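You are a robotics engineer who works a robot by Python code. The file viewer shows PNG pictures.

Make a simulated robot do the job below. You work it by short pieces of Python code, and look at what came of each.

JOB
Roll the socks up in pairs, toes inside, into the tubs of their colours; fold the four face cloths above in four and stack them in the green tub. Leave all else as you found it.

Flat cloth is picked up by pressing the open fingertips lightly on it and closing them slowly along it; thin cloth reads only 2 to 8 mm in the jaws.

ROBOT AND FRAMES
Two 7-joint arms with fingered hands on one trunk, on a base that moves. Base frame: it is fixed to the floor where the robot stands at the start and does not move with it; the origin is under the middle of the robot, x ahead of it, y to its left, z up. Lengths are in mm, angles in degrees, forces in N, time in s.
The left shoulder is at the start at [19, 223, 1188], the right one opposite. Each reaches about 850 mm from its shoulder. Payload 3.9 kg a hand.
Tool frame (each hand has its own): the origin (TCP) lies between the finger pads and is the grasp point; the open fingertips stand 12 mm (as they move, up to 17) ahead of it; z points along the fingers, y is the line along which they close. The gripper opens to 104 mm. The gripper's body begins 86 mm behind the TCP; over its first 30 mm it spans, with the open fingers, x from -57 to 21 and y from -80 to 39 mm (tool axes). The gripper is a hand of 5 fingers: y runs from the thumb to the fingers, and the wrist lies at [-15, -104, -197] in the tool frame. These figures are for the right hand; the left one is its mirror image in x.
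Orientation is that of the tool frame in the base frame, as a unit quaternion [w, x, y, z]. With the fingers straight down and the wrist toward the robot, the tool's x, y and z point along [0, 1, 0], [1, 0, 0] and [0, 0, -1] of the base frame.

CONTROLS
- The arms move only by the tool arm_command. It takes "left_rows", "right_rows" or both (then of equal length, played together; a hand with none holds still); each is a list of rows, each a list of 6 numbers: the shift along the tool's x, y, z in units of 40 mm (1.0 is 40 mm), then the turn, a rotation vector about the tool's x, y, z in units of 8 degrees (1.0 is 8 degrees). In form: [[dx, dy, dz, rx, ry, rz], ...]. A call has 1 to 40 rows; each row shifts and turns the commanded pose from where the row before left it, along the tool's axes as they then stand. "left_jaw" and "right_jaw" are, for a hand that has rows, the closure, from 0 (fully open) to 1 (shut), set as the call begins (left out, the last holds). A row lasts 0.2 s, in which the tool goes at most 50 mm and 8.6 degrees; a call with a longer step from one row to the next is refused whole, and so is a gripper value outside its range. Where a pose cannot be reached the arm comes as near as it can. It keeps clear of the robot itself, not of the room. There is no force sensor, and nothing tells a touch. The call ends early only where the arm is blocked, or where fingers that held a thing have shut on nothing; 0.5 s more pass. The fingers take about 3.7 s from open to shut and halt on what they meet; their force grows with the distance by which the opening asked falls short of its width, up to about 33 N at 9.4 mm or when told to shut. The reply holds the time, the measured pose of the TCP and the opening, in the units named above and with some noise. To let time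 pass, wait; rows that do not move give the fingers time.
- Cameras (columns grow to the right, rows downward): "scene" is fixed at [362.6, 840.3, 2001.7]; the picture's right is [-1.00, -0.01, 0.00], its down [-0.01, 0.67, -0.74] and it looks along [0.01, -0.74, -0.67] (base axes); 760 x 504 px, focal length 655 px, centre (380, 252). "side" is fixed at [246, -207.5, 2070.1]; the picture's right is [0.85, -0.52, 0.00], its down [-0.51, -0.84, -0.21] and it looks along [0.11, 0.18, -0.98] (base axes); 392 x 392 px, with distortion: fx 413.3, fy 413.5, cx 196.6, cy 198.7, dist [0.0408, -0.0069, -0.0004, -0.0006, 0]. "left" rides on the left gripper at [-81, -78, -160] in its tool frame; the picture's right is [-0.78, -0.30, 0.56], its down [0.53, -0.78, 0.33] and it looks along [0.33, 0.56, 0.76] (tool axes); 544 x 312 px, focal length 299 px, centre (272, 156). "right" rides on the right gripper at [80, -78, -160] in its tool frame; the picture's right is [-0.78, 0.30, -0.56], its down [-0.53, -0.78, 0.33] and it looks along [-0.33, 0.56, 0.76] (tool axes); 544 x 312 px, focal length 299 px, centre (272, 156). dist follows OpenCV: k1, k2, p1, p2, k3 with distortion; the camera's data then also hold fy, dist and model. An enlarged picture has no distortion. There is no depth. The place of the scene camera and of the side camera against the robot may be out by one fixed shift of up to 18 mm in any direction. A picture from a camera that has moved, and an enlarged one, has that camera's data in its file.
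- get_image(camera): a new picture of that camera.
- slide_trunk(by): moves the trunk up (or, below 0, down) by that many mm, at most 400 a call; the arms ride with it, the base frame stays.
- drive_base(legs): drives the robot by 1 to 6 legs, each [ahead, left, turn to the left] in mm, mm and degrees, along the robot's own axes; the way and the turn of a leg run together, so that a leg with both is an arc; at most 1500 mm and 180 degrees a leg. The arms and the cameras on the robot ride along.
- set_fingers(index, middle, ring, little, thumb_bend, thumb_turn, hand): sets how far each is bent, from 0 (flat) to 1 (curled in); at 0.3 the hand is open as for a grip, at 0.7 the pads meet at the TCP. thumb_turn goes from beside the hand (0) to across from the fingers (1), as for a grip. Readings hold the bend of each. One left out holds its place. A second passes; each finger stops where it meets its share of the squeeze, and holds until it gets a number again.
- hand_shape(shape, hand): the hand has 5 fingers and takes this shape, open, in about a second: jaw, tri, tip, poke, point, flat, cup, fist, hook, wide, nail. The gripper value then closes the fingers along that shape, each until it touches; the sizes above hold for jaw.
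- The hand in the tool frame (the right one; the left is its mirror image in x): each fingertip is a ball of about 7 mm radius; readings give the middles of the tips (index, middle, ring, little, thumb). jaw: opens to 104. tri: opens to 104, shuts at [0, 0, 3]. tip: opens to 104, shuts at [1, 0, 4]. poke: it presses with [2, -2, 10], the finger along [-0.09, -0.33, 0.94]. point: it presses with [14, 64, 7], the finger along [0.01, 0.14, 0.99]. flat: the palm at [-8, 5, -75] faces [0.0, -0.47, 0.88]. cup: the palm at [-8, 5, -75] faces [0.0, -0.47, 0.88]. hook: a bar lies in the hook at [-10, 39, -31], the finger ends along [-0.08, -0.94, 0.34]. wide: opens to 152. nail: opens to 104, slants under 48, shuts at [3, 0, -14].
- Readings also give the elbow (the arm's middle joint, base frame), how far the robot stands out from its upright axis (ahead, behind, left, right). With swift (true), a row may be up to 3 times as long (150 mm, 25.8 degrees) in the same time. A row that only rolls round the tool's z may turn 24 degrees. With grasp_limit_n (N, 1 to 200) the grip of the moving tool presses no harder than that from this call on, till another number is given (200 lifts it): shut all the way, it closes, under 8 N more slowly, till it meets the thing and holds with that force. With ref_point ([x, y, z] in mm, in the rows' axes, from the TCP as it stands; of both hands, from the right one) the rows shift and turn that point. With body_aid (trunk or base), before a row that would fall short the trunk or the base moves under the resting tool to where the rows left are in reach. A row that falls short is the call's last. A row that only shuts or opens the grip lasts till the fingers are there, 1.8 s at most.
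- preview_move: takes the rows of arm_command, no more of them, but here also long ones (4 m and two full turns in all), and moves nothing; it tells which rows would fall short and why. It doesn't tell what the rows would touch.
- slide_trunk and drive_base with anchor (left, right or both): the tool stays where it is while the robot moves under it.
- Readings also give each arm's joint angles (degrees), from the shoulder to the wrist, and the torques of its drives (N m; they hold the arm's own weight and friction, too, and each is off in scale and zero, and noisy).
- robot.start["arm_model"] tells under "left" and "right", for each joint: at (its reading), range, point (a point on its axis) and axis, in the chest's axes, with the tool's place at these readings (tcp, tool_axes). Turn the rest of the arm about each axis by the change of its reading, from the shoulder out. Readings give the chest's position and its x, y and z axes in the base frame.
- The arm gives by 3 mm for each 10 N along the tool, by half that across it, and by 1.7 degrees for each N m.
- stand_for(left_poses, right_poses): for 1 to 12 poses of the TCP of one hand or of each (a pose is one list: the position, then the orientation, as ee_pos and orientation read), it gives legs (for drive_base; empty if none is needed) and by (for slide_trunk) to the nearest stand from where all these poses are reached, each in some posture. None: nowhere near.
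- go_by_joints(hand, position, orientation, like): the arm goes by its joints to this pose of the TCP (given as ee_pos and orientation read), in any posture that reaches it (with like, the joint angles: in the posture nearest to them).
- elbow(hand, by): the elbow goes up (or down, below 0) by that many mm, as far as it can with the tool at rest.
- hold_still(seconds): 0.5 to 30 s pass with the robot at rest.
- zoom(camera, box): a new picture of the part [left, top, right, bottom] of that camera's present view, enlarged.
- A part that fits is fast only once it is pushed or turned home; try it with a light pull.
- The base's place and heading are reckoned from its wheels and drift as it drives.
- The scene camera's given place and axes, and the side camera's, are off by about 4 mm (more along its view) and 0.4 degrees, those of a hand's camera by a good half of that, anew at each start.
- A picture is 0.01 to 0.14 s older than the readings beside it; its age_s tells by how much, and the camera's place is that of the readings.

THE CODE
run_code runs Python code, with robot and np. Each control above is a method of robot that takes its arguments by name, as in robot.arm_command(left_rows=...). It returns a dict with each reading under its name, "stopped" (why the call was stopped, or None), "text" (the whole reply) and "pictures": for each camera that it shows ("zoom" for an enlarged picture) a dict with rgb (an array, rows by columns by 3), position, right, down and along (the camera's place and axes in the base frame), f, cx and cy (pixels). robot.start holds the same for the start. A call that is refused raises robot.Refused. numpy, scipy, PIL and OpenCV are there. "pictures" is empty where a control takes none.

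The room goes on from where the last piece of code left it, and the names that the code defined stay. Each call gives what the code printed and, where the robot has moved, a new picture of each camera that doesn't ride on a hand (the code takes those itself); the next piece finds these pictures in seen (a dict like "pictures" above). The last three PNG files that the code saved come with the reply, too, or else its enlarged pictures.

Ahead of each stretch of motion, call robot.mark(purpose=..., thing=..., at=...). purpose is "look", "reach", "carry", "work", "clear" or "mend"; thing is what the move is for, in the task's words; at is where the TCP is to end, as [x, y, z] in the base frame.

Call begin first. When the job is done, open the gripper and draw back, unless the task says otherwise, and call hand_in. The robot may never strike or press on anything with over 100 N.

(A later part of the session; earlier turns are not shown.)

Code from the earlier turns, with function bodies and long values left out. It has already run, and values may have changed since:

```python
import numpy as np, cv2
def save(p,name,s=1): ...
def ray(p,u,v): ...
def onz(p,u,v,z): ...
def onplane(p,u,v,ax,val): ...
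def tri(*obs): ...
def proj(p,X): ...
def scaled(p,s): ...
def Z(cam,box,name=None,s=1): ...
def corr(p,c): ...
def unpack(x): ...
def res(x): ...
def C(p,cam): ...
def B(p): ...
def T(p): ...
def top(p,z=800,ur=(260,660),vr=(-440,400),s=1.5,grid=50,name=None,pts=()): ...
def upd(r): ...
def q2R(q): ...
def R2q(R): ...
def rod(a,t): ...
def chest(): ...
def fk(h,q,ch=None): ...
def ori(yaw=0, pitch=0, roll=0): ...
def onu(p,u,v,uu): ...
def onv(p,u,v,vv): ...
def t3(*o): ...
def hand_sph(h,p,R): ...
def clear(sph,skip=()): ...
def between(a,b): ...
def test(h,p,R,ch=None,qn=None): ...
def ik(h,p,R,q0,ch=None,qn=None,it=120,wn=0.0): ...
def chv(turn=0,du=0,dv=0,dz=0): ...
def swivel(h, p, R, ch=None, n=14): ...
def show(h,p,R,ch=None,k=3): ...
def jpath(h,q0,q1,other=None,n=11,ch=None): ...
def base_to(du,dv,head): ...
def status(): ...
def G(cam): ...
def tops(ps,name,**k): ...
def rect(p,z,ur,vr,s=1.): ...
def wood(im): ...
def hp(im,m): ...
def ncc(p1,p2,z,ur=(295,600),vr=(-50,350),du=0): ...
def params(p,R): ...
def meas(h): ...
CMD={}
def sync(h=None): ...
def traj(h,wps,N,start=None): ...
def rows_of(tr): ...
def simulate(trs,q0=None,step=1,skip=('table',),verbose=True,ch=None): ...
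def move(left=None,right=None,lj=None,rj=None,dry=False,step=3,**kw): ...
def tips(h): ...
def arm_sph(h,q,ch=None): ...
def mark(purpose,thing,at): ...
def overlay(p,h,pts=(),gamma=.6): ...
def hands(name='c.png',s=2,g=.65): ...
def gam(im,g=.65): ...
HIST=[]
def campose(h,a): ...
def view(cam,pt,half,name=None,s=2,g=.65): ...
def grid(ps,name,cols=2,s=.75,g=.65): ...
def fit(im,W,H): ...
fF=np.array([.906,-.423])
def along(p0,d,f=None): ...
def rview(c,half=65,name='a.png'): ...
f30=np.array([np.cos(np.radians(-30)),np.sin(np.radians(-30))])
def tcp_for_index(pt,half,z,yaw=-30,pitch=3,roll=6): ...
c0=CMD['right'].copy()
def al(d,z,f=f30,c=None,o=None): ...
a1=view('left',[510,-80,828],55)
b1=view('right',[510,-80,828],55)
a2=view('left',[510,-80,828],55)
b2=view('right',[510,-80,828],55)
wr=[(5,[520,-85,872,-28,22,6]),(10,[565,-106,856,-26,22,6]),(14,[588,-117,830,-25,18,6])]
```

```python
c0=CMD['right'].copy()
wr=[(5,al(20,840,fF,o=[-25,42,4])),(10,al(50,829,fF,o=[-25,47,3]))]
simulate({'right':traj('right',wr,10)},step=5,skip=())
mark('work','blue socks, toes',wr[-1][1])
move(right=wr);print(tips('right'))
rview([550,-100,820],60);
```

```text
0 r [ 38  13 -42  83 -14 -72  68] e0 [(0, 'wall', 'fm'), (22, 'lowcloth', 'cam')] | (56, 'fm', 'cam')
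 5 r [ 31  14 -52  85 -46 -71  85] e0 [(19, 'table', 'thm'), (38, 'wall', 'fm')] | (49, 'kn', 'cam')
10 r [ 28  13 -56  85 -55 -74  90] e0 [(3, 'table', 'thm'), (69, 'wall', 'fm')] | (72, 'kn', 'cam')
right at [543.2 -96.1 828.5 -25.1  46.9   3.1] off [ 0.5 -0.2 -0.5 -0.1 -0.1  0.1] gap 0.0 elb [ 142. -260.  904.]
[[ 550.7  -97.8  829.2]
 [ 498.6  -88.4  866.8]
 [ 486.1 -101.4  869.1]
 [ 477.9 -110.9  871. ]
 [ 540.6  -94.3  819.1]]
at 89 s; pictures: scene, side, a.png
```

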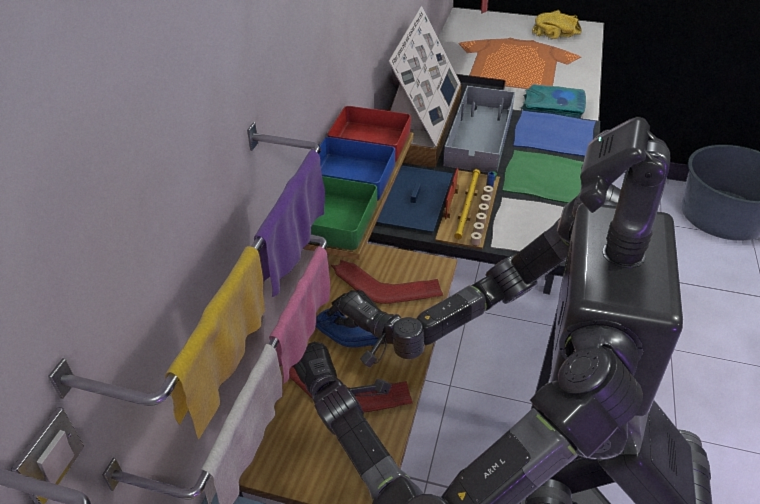

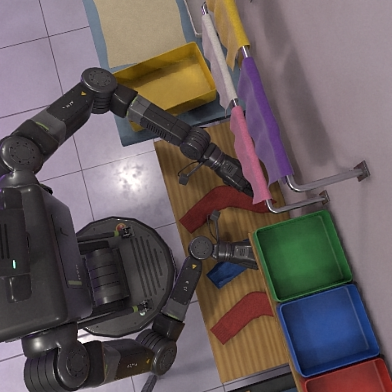

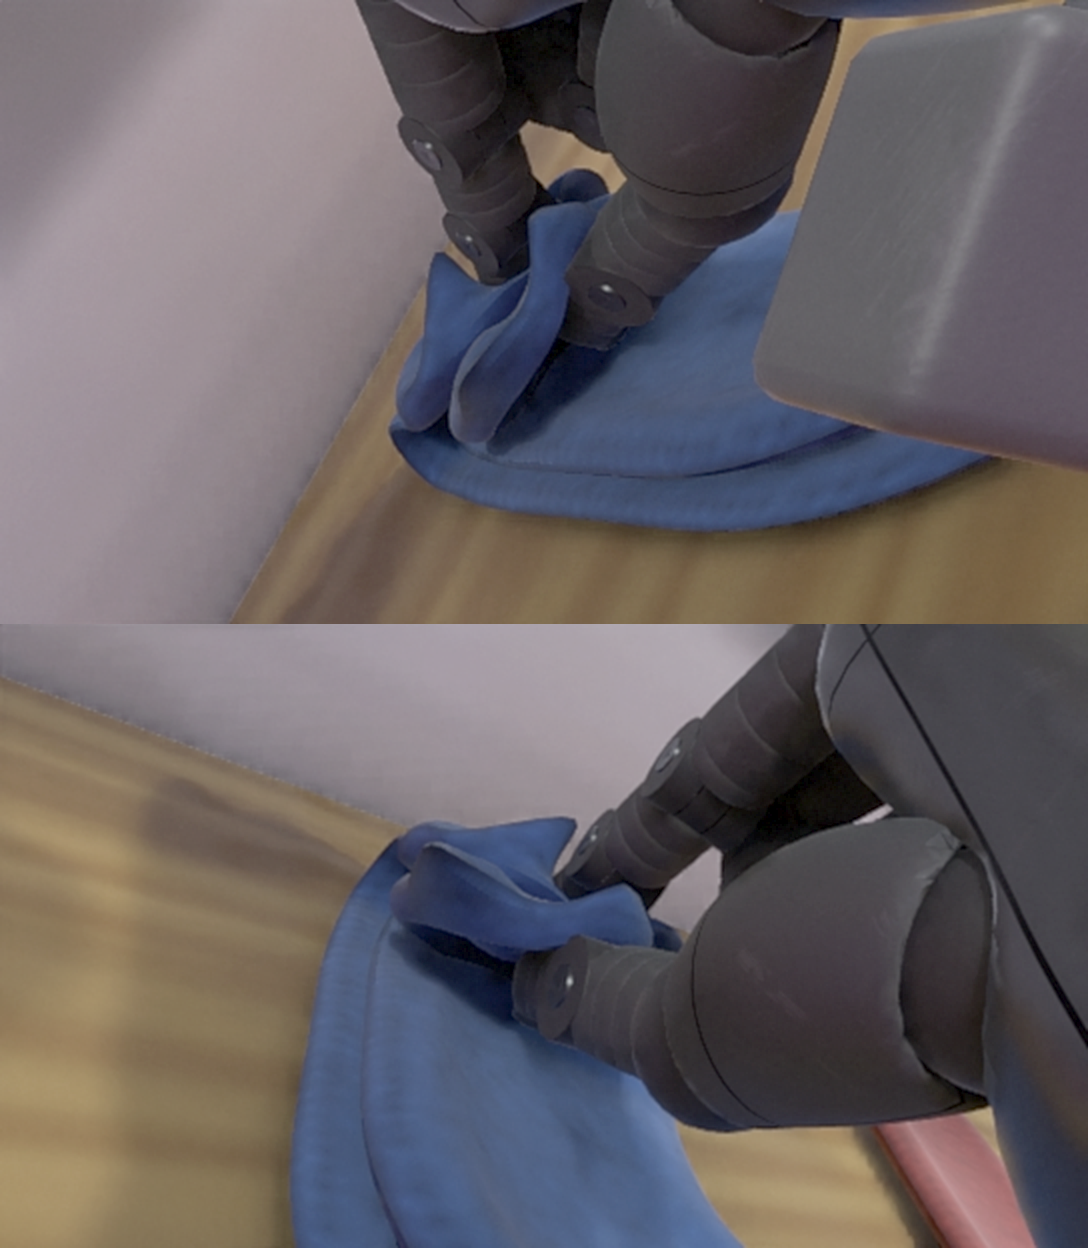

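```python
def TI(pt,z,half,yaw,pitch,roll=4): return tcp_for_index(pt,half,z,yaw,pitch,roll)
wr=[(3,TI([550,-97.5],829,13,-25,27)),(6,TI([546,-95.5],824,21,-25,10)),(10,TI([548,-96.5],813,22,-25,1))]
mark('work','blue socks, toes',wr[-1][1])
move(right=wr,rj=0.72,grasp_limit_n=10);print(tips('right'))
rview([550,-100,820],60);
```

```text
right at [528.5 -87.9 817.3 -24.8   1.1   3.9] off [ 0.6 -0.4  1.   0.2  0.1 -0.1] gap 30.2 elb [ 185. -245.  930.]
[[ 547.8  -96.8  813.9]
 [ 519.2  -96.   863.5]
 [ 508.3 -110.7  870.9]
 [ 503.  -120.5  876.2]
 [ 508.5  -78.2  814. ]]
at 91 s; pictures: scene, side, a.png
```

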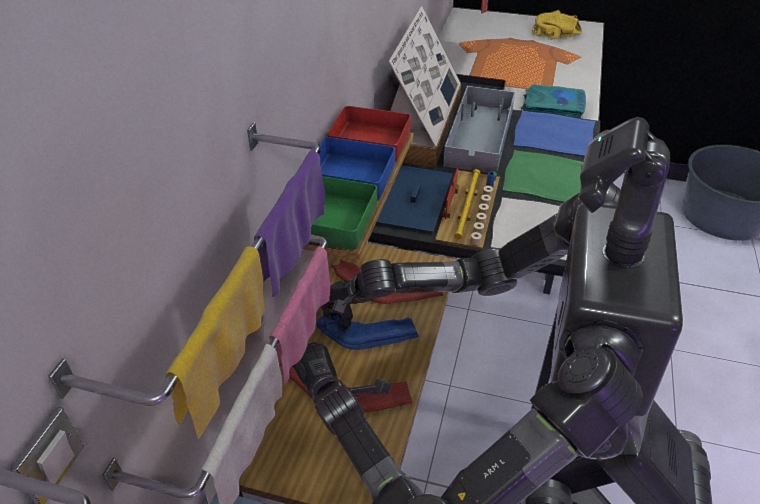

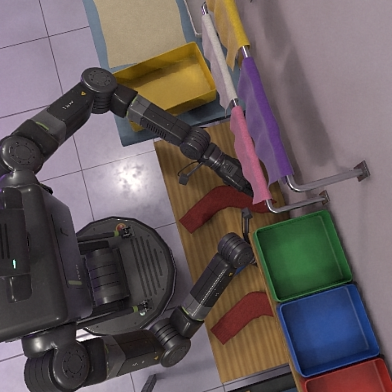

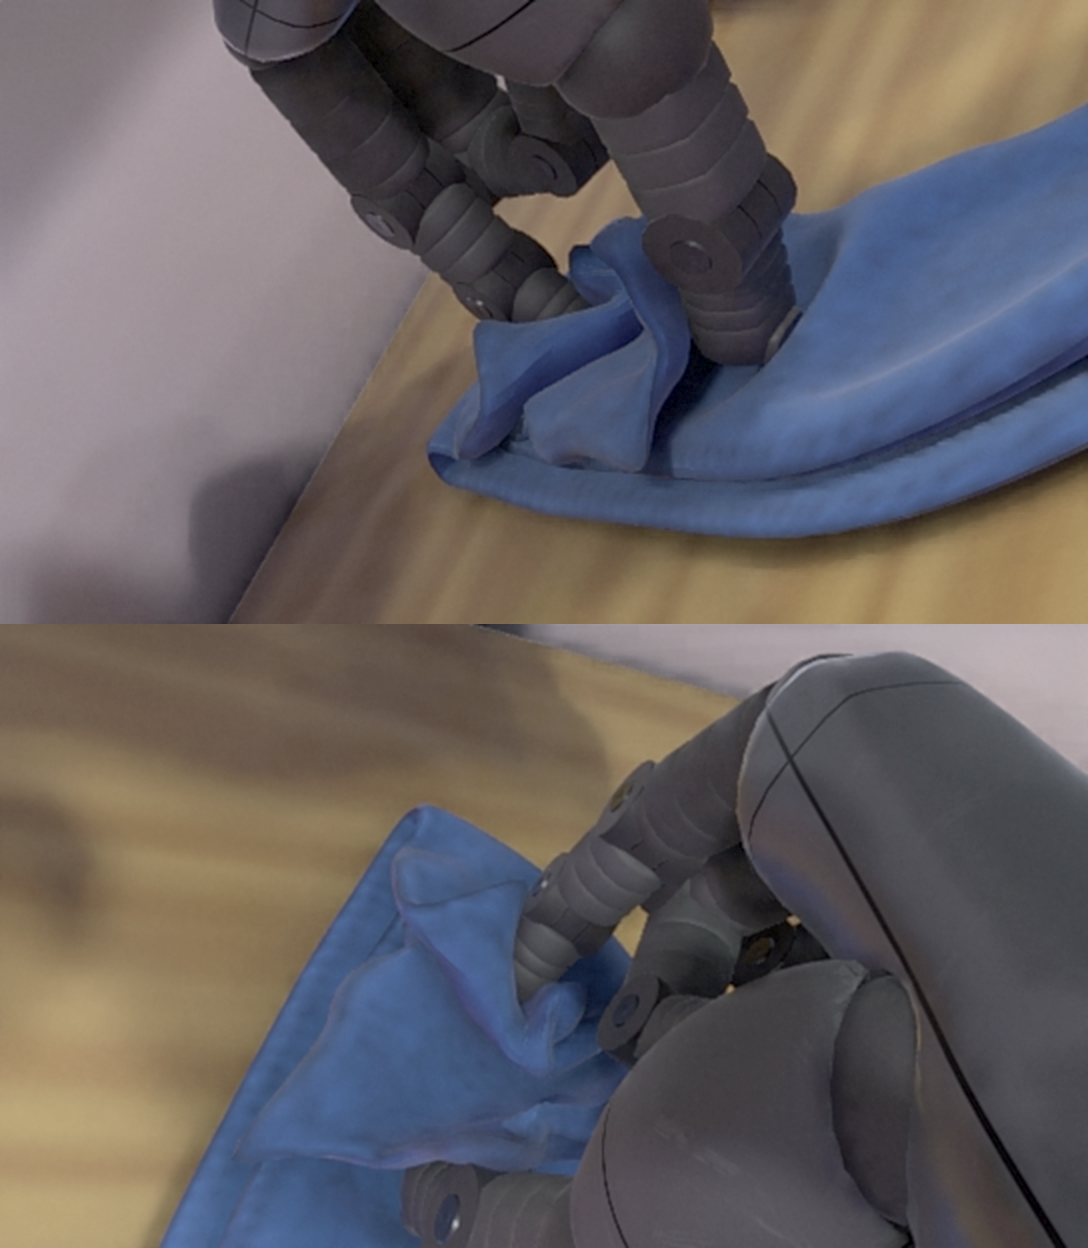

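```python
wr=[(4,TI([546,-95.5],836,22,-25,6)),(8,TI([566,-105],850,22,-25,14))]
simulate({'right':traj('right',wr,8)},step=4)
mark('reach','blue socks, roll',wr[-1][1])
move(right=wr,rj=0.66);print(tips('right'))
rview([550,-100,820],60);
```

```text
0 r [ 36   9 -37  87  -3 -87  60] e0 [(7, 'lowcloth', 'cam'), (26, 'shelf', 'wrist')] | (60, 'kn', 'cam')
 4 r [ 36  10 -39  92  -7 -88  62] e0 [(11, 'lowcloth', 'cam'), (26, 'shelf', 'wrist')] | (66, 'kn', 'cam')
 8 r [ 36  11 -41  91 -13 -84  64] e0 [(14, 'lowcloth', 'cam'), (34, 'shelf', 'wrist')] | (62, 'kn', 'cam')
right at [546.5 -96.2 848.3 -24.8  14.2   4.1] off [ 0.7 -0.4  0.   0.2  0.2  0.1] gap 36.5 elb [ 181. -254.  928.]
[[ 569.8 -106.6  851.2]
 [ 528.8 -100.7  893.1]
 [ 515.3 -114.2  898.4]
 [ 508.9 -123.5  903.4]
 [ 523.8  -85.3  838.7]]
at 93 s; pictures: scene, side, a.png
```

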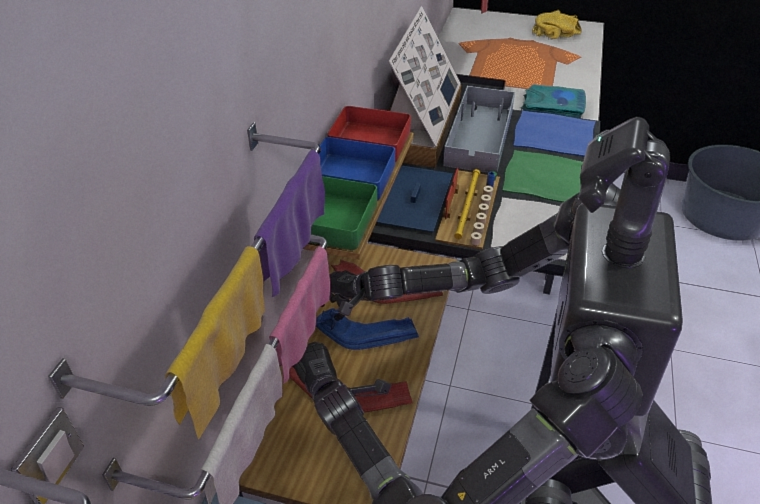

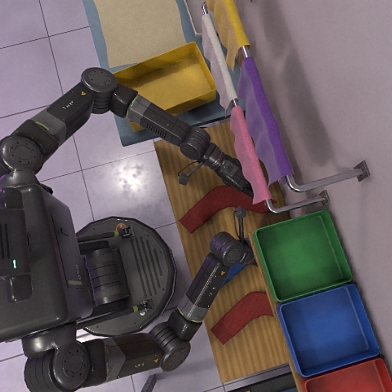

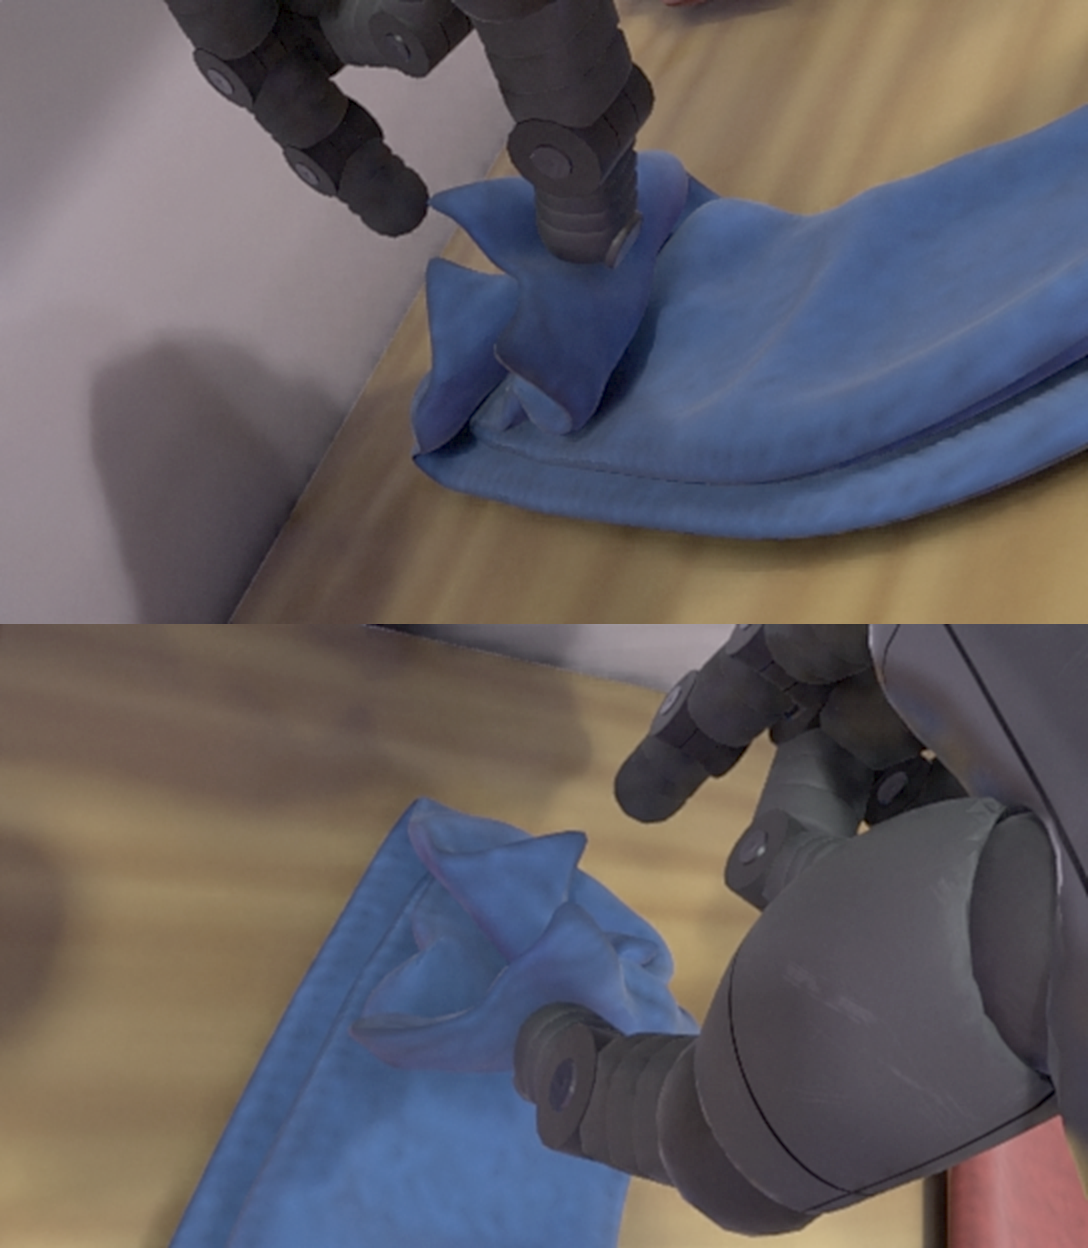

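```python
t_,a1,b1=HIST[-1];t_,a0,b0=HIST[-2]
print('lowL horn',t3((a1,430,262),(b1,583,208)),'topR horn',t3((a1,430,203),(b1,570,278)),'topL horn',t3((a1,497,348),(b1,352,408)),'foldL',t3((a1,414,457),(b1,420,175)))
tops([b0,b1],'b.png',z=812,ur=(480,620),vr=(-160,-30),s=5,grid=10)
```

```text
lowL horn (array([560., -97., 842.]), [0.1, 0.1]) topR horn (array([537., -78., 860.]), [0.1, 0.1]) topL horn (array([522., -49., 844.]), [0.1, 0.1]) foldL (array([582., -81., 812.]), [0.4, 0.4])
at 93 s; pictures: b.png
```

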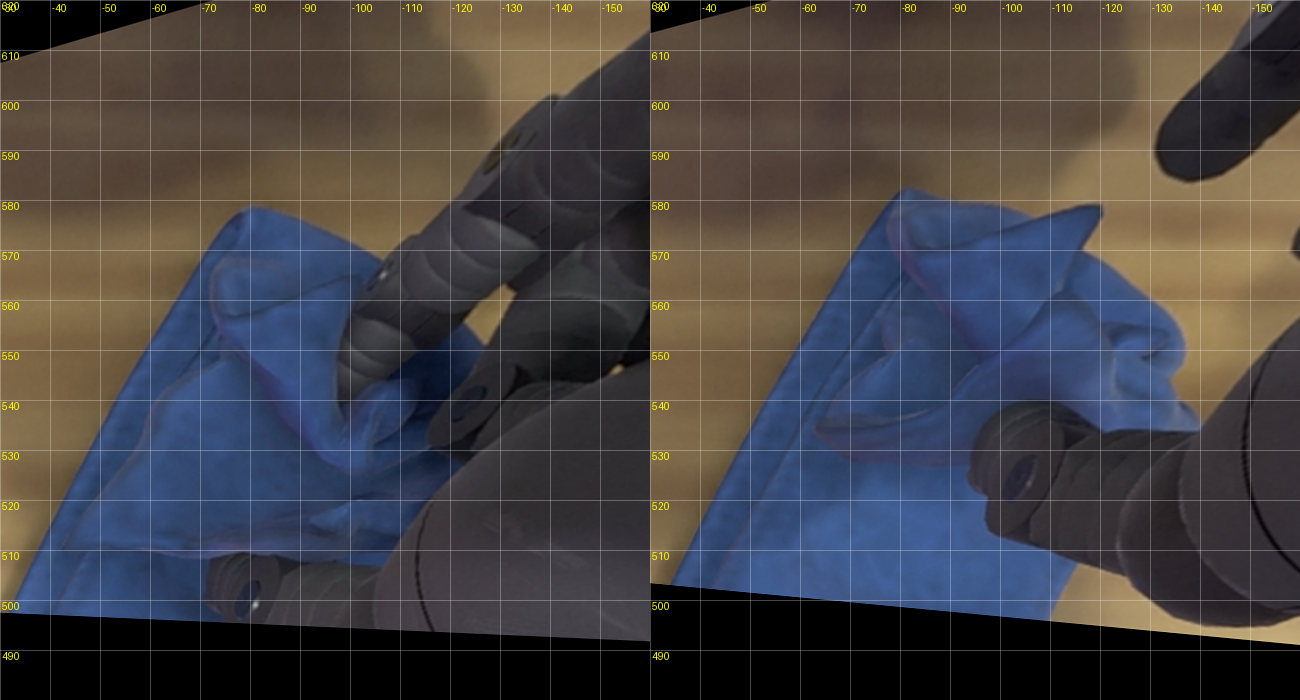

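```python
def TT(pt,z,half,yaw,pitch,roll=6):
    R=T(ori(yaw,pitch,roll).T).T;p=np.array([pt[0],pt[1],z])-R@np.array([0,-half,3.2]);return list(p)+[yaw,pitch,roll]
wr=[(3,TT([520,-84],866,18,-27,24)),(8,TT([572,-111],864,11,-28,26)),(11,TT([577,-113],836,11,-28,19)),(15,TT([556,-101],822,11,-28,16)),(18,TT([552,-99],812,11,-28,14))]
simulate({'right':traj('right',wr,18)},step=3)
mark('reach','blue socks, roll',wr[-1][1])
move(right=wr,rj=0.92);print(tips('right'))
rview([550,-100,820],60);
```

```text
0 r [ 36  11 -41  91 -14 -84  64] e0 [(14, 'lowcloth', 'cam'), (34, 'shelf', 'wrist')] | (62, 'kn', 'cam')
 3 r [ 33  12 -45  98 -25 -85  69] e0 [(43, 'lowcloth', 'cam'), (58, 'shelf', 'flange')] | (73, 'kn', 'cam')
 6 r [ 35  13 -44  93 -25 -81  70] e0 [(20, 'lowcloth', 'cam'), (33, 'wall', 'fm')] | (63, 'kn', 'cam')
 9 r [ 37  13 -43  88 -22 -77  70] e0 [(7, 'lowcloth', 'cam'), (11, 'wall', 'fm')] | (62, 'kn', 'cam')
12 r [ 37  12 -41  84 -17 -76  69] e0 [(6, 'wall', 'fm'), (13, 'lowcloth', 'cam')] | (58, 'fm', 'cam')
15 r [ 35  11 -41  86 -17 -78  69] e0 [(21, 'lowcloth', 'cam'), (22, 'wall', 'fm')] | (53, 'kn', 'cam')
18 r [ 35  11 -41  85 -15 -78  69] e0 [(25, 'wall', 'fm'), (26, 'lowcloth', 'cam')] | (51, 'kn', 'cam')
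right at [ 560.9 -104.5  819.7  -28.    14.2    6. ] off [ 0.3 -0.6  2.   0.   0.2  0. ] gap 9.4 elb [ 179. -254.  927.]
[[ 571.6 -109.   818.6]
 [ 542.3 -110.7  863.3]
 [ 529.6 -122.5  867.7]
 [ 521.2 -131.6  873.4]
 [ 553.5 -100.6  814.9]]
at 97 s; pictures: scene, side, a.png
```

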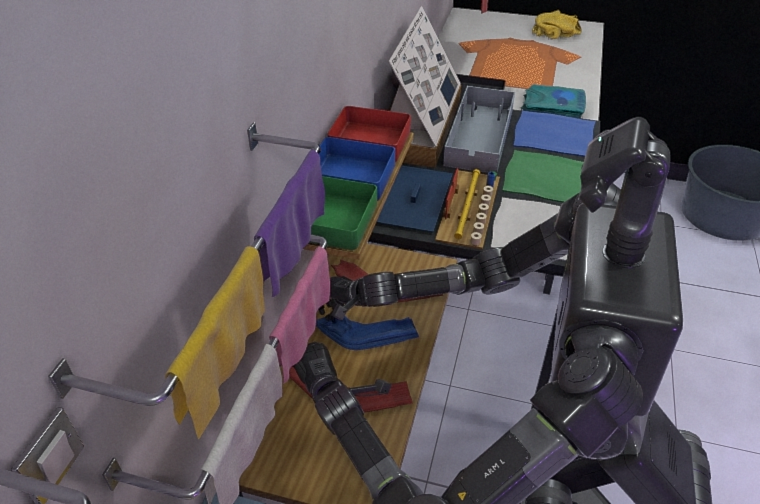

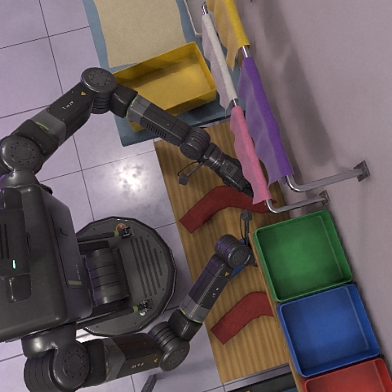

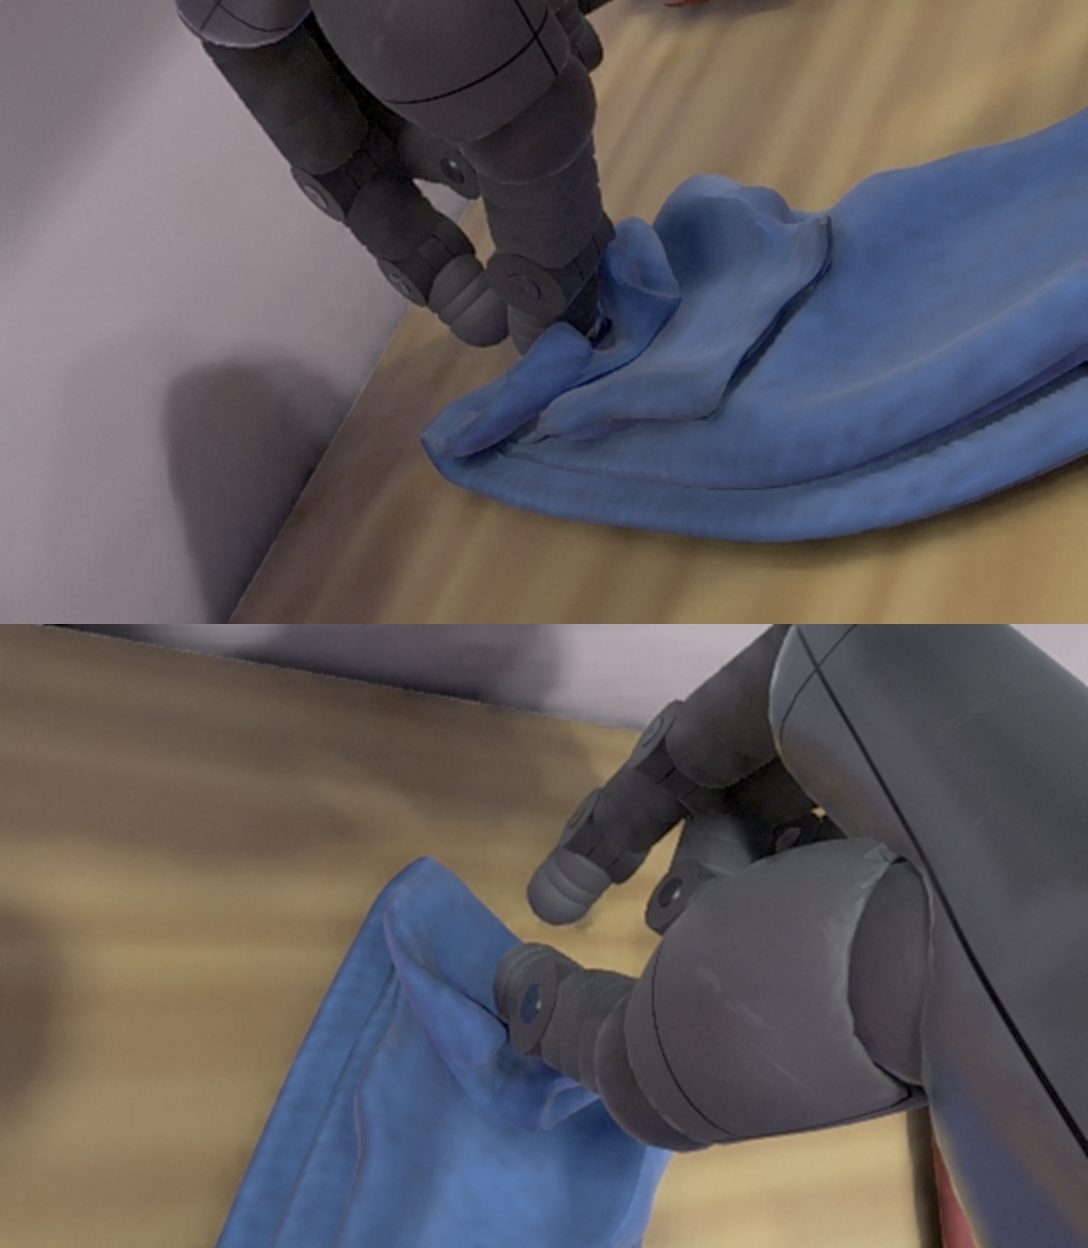

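```python
t_,a1,b1=HIST[-1]
sc=C(Z('scene',[300,285,430,371],s=1.4),'scene')
tops([b1,a1,sc],'b.png',z=812,ur=(460,610),vr=(-160,-20),s=4,grid=10)
```

```text
at 97 s; pictures: b.png
```

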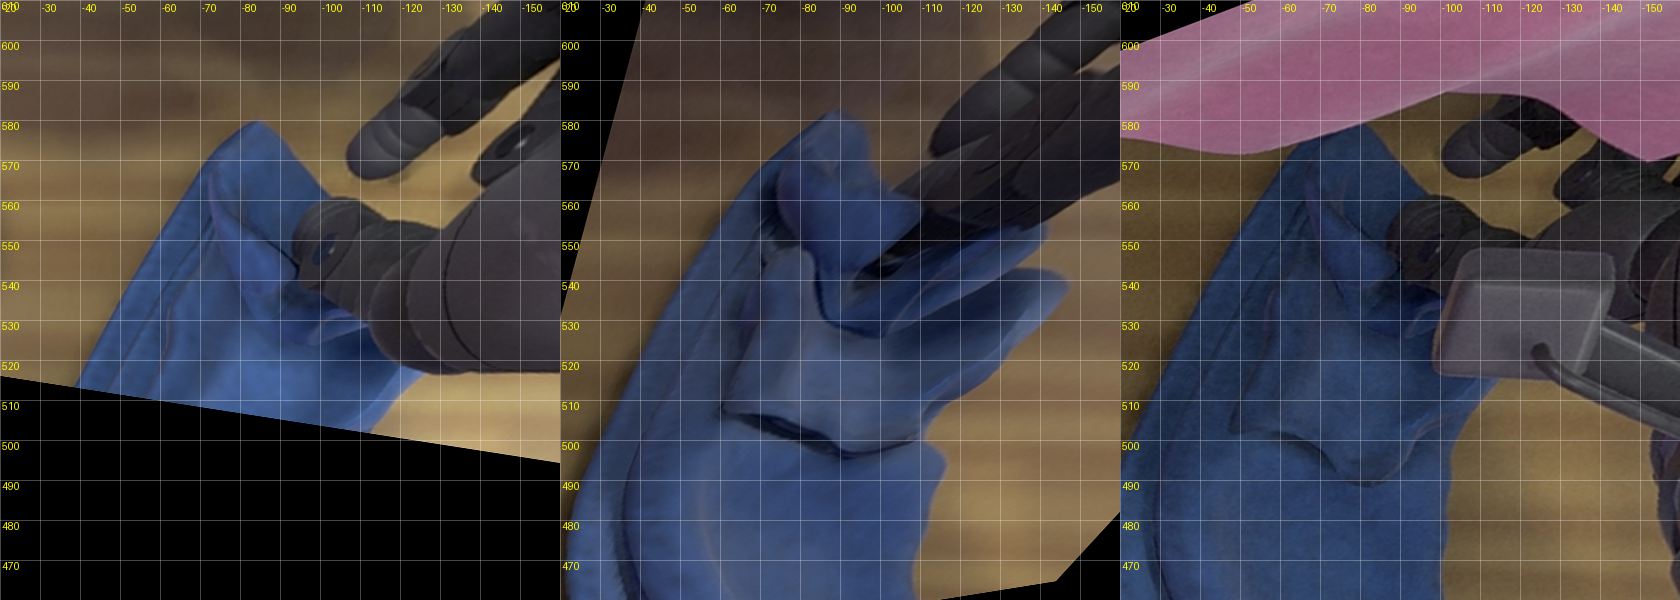

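```python
wr=[(2,TT([551,-99],823,13,-32,12)),(5,TT([538,-91],822,19,-36,5)),(8,TT([537,-91],812,20,-38,-5))]
simulate({'right':traj('right',wr,8)},step=4)
mark('reach','blue socks, roll',wr[-1][1])
move(right=wr,rj=0.75);print(tips('right'))
a1=view('left',[545,-97,820],55);b1=view('right',[545,-97,820],55)
wr=[(6,TT([537,-91],812,10,-38,-5)),(9,TT([537,-91],812,10,-38,-5))]
move(right=wr,rj=1,grasp_limit_n=7);print(tips('right'))
a2=view('left',[545,-97,820],55);b2=view('right',[545,-97,820],55);grid([a1,b1,a2,b2],'a.png')
```

```text
0 r [ 35  11 -41  85 -15 -78  69] e0 [(25, 'wall', 'fm'), (26, 'lowcloth', 'cam')] | (50, 'kn', 'cam')
 4 r [ 38   8 -38  83 -13 -87  70] e0 [(1, 'lowcloth', 'cam'), (26, 'shelf', 'wrist')] | (58, 'fm', 'cam')
 8 r [ 40   6 -32  76  -3 -90  67] e0 [(4, 'lowcloth', 'cam'), (6, 'bracket', 'wrist')] | (75, 'fm', 'cam')
right at [ 553.1 -103.7  815.   -37.6   -4.9    6. ] off [ 0.4 -0.   1.6  0.4  0.1 -0. ] gap 26.9 elb [ 205. -223.  944.]
[[ 568.9 -115.5  809.2]
 [ 546.  -113.9  860.7]
 [ 532.6 -126.5  866.7]
 [ 524.4 -135.2  873.1]
 [ 536.9  -91.   814. ]]
right at [545.3 -98.  814.3 -38.1  -5.    5.9] off [ 0.4 -0.4  0.  -0.1  0.  -0.1] gap 0.0 elb [ 200. -220.  940.]
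[[ 550.3  -98.1  809.9]
 [ 539.5 -110.1  873.3]
 [ 525.8 -122.8  876.4]
 [ 517.4 -132.8  881.2]
 [ 541.   -95.3  810.2]]
at 103 s; pictures: scene, side, a.png
```

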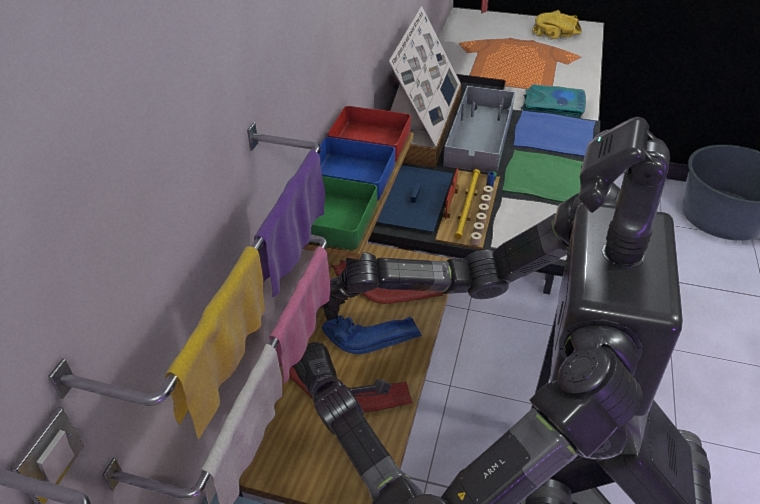

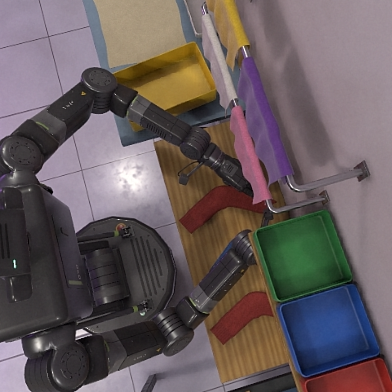

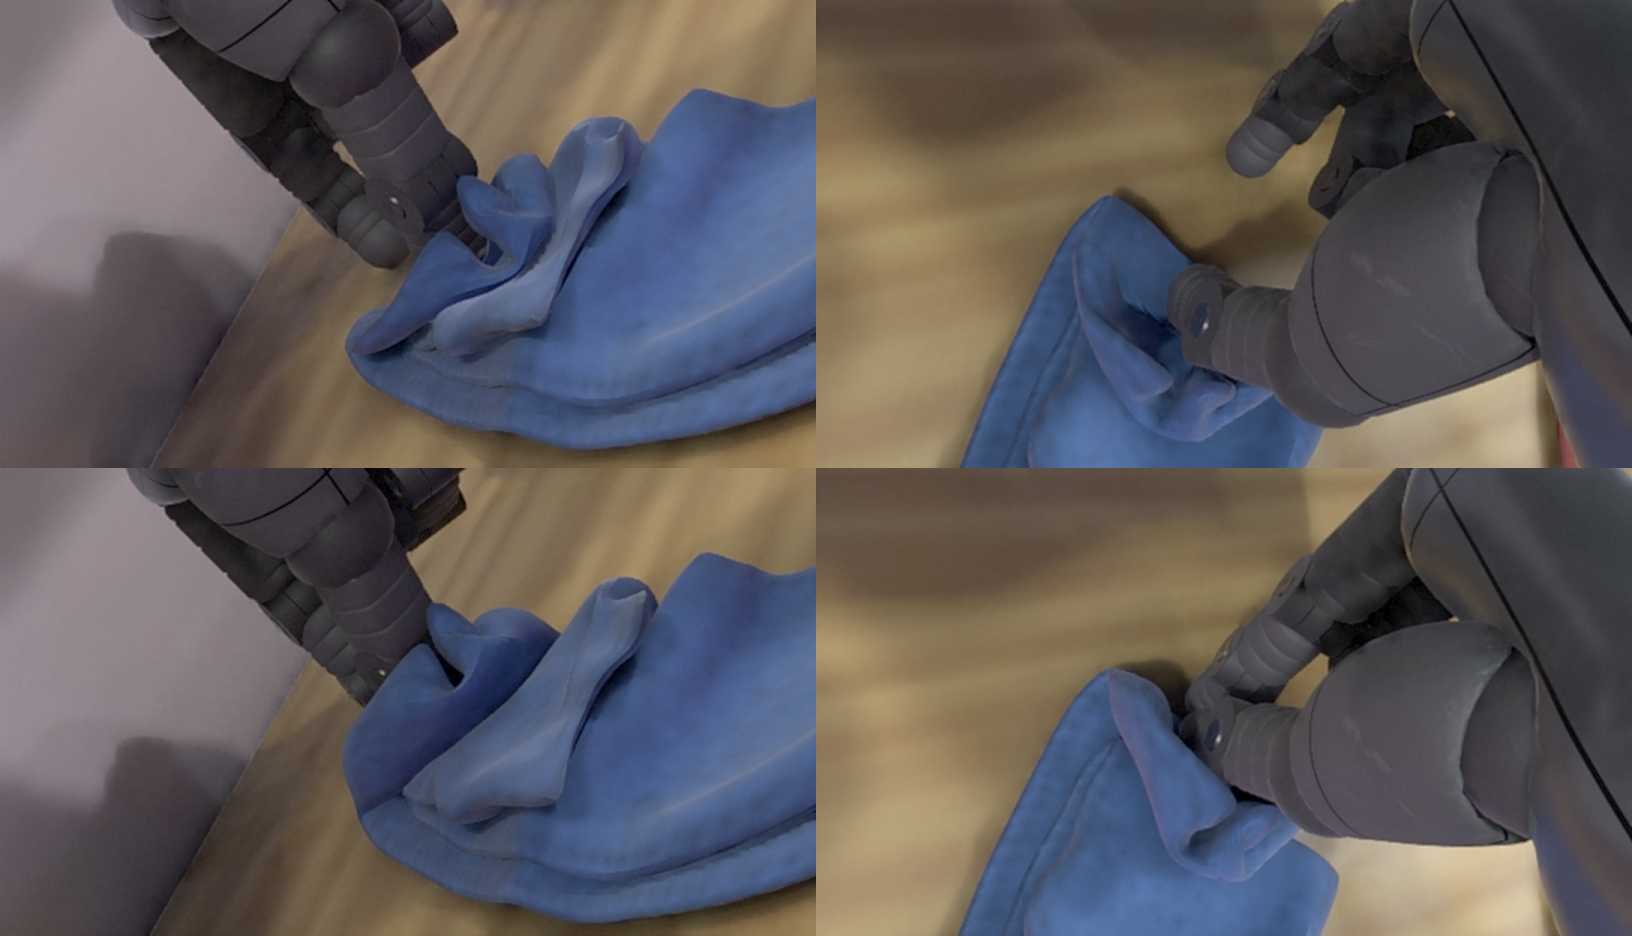

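```python
wr=[(6,[541,-95,842,-32,20,6])]
mark('work','blue socks, roll',wr[-1][1])
move(right=wr);print(tips('right'))
rview([535,-92,825],60);
```

```text
right at [540.6 -95.4 842.4 -31.8  19.9   6. ] off [-0.4 -0.4  0.4  0.2 -0.1 -0. ] gap 0.0 elb [ 172. -247.  921.]
[[ 546.7  -97.   840.3]
 [ 515.8  -94.9  887.5]
 [ 502.4 -108.2  892.1]
 [ 494.3 -117.1  895.7]
 [ 536.1  -92.2  837.7]]
at 104 s; pictures: scene, side, a.png
```

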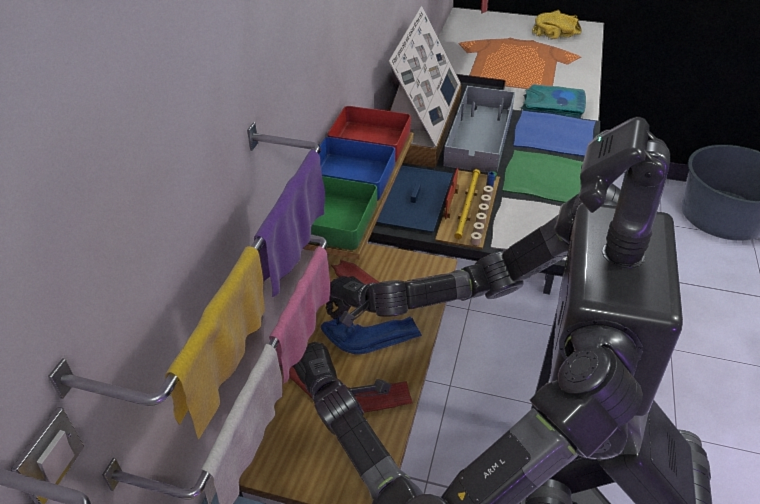

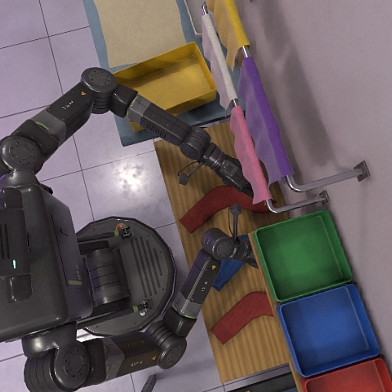

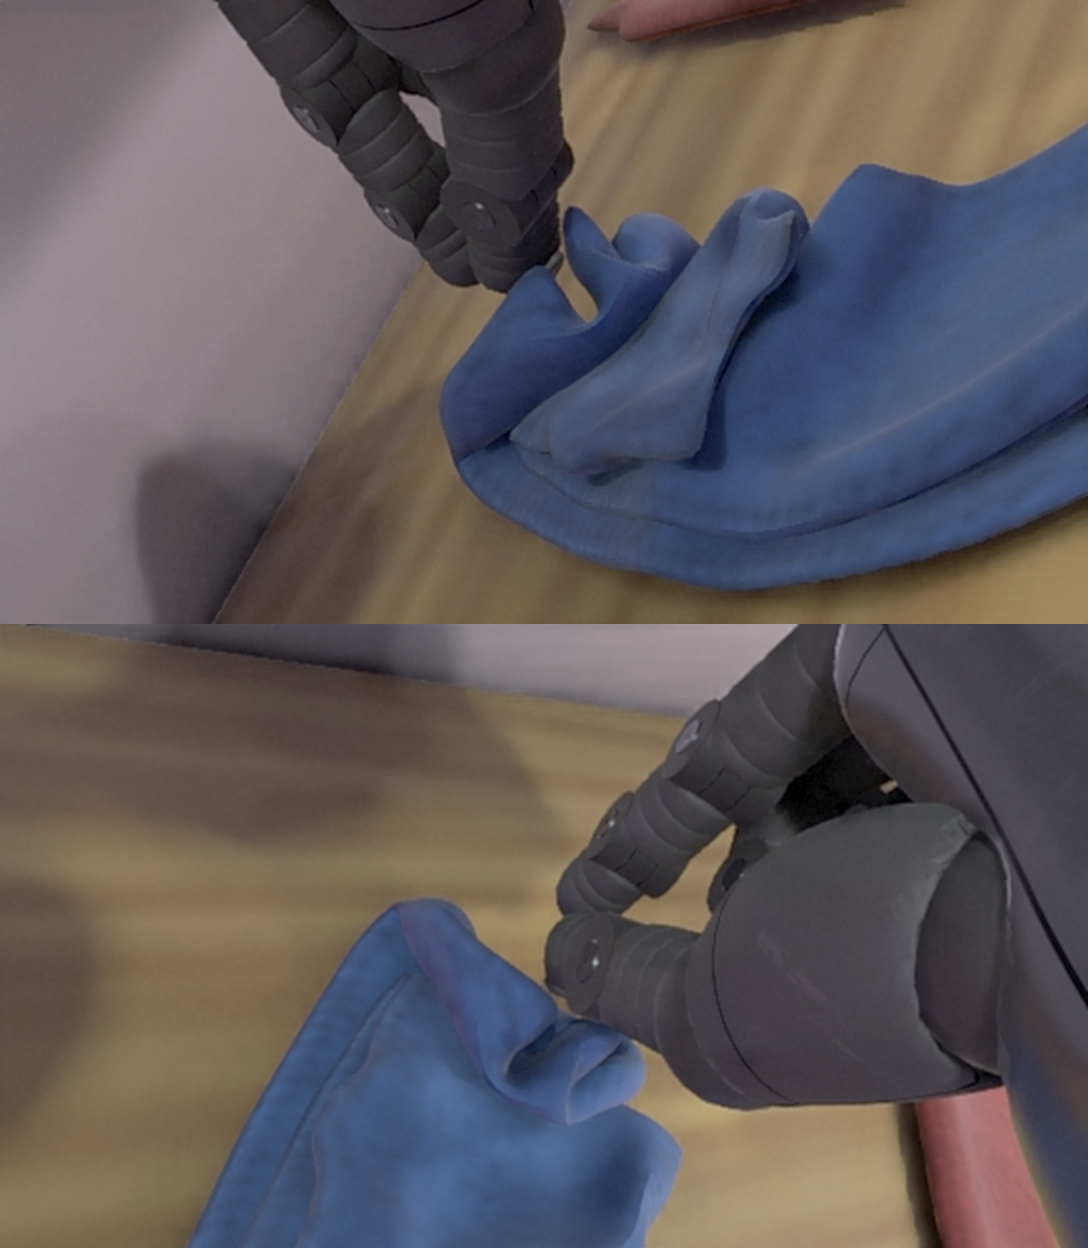

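```python
t_,a1,b1=HIST[-1]
sc=C(Z('scene',[305,290,435,376],s=1.4),'scene');save(gam(sc['rgb'],.8),'a.png')
print('lowL horn',t3((a1,542,268),(b1,556,395)),'foldL',t3((a1,458,461),(b1,400,282)),'topL horn',t3((a1,703,453),(b1,305,600)))
tops([b1,a1,sc],'b.png',z=812,ur=(440,600),vr=(-160,-10),s=3.7,grid=10)
```

```text
lowL horn (array([519., -77., 842.]), [0.3, 0.3]) foldL (array([558., -73., 812.]), [0.1, 0.1]) topL horn (array([500., -45., 813.]), [4.2, 4.2])
at 104 s; pictures: a.png, b.png
```

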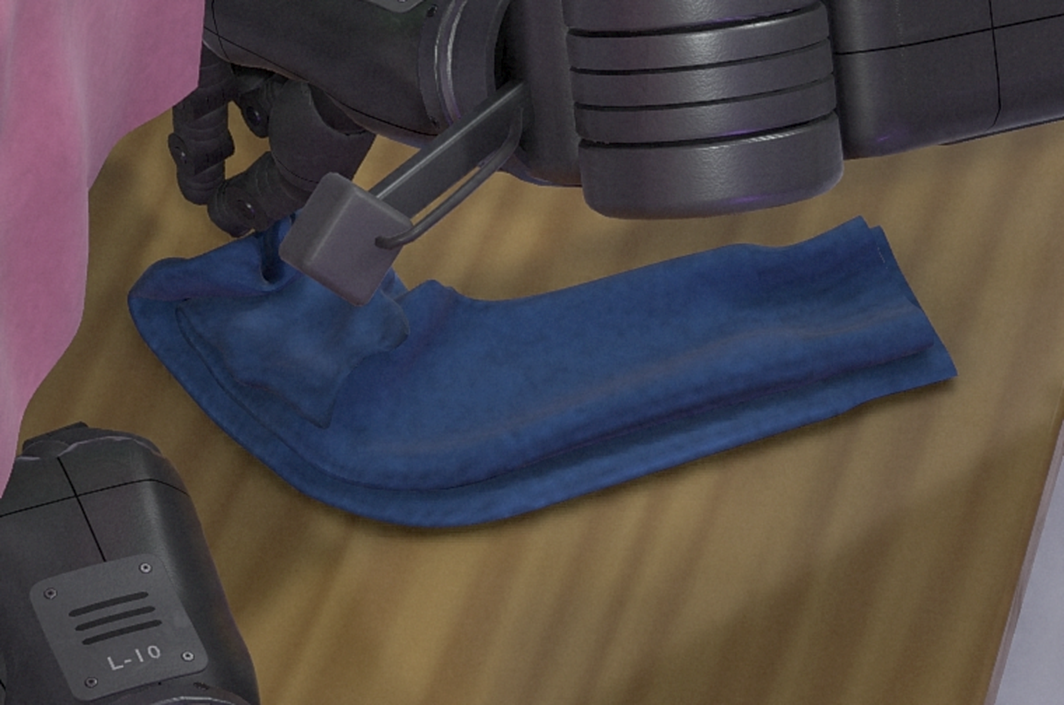

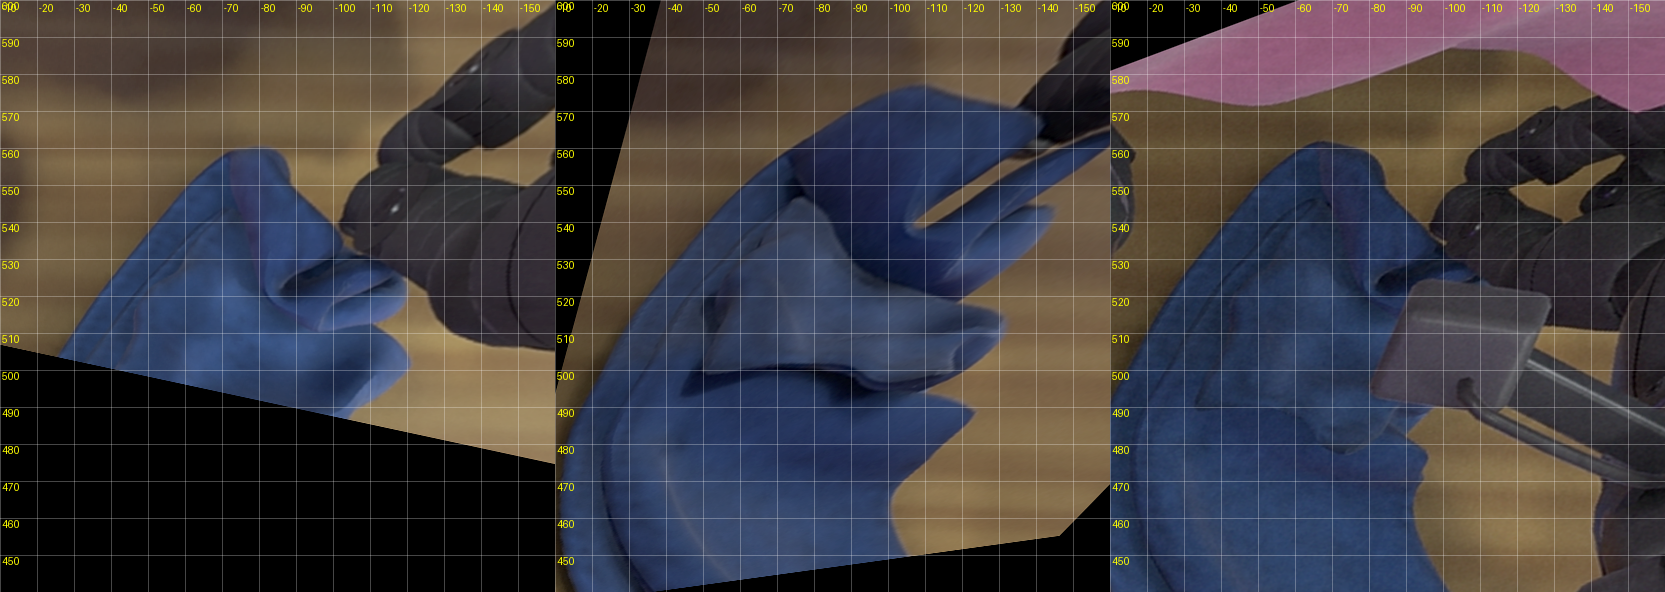

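```python
wl=[(5,[500,165,872,-58,33,6])];wr=[(5,[530,-82,868,-34,20,2])]
simulate({'left':traj('left',wl,5),'right':traj('right',wr,5)},step=5)
mark('mend','blue socks, roll',wr[-1][1])
move(wl,wr,rj=0.6,grasp_limit_n=10)
upd(robot.hand_shape(shape='jaw',hand='right'))
wr=[(7,[528,-76,858,-40,18,0]),(12,[531,-78,838,-42,8,-1]),(16,[531,-78,813,-42,-2,-1])]
simulate({'right':traj('right',wr,16)},step=2)
```

```text
0 l [ 51  42 -69  92  76 -13 -22] e0 [(37, 'lowcloth', 'heel'), (62, 'wall', 'lit')] | r [ 34  10 -45  91 -24 -85  74] e0 [(30, 'lowcloth', 'cam'), (50, 'wall', 'fm')] | (42, 'kn', 'cam')
 5 l [ 43  51 -59  93 112 -21 -61] e0 [(42, 'lowcloth', 'heel'), (53, 'tray', 'fore')] | r [ 37   6 -46  91 -26 -95  71] e0 [(16, 'lowcloth', 'cam'), (50, 'shelf', 'wrist')] | (84, 'fm', 'cam')
left at [500.1 166.1 872.2 -57.8  33.2   5.7] off [ 0.1  1.1  0.2  0.2  0.2 -0.3] gap 45.4 elb [ 135.  485. 1025.]
right at [530.4 -82.3 867.4 -33.9  19.9   2.1] off [ 0.4 -0.3 -0.6  0.1 -0.1  0.1] gap 42.7 elb [ 186. -224.  928.]
 0 r [ 36   6 -46  91 -26 -95  71] e0 [(16, 'lowcloth', 'cam'), (50, 'shelf', 'wrist')] | (85, 'fm', 'cam')
 2 r [ 37   5 -46  90 -27 -95  71] e0 [(13, 'lowcloth', 'cam'), (51, 'shelf', 'wrist')] | (81, 'fm', 'cam')
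 4 r [ 37   4 -46  88 -28 -97  72] e0 [(9, 'lowcloth', 'cam'), (53, 'shelf', 'wrist')] | (73, 'fm', 'cam')
 6 r [ 38   2 -45  85 -28 -99  73] e0 [(5, 'lowcloth', 'cam'), (54, 'shelf', 'wrist')] | (65, 'fm', 'cam')
 8 r [ 38   1 -45  84 -28 -99  74] e0 [(3, 'lowcloth', 'cam'), (52, 'shelf', 'wrist')] | (62, 'fm', 'cam')
10 r [  39    0  -42   81  -25 -100   73] e0 [(1, 'lowcloth', 'cam'), (41, 'shelf', 'wrist')] | (65, 'fm', 'cam')
12 r [ 40   0 -39  79 -21 -99  72] e0 [(0, 'lowcloth', 'cam'), (29, 'shelf', 'wrist')] | (71, 'fm', 'cam')
14 r [ 40  -1 -36  76 -17 -98  70] e0 [(4, 'lowcloth', 'cam'), (21, 'shelf', 'wrist')] | (80, 'fm', 'cam')
16 r [ 40  -1 -34  74 -14 -97  69] e0 [(8, 'lowcloth', 'wrist'), (20, 'shelf', 'wrist')] | (85, 'fm', 'cam')
at 107 s; pictures: scene, side
```

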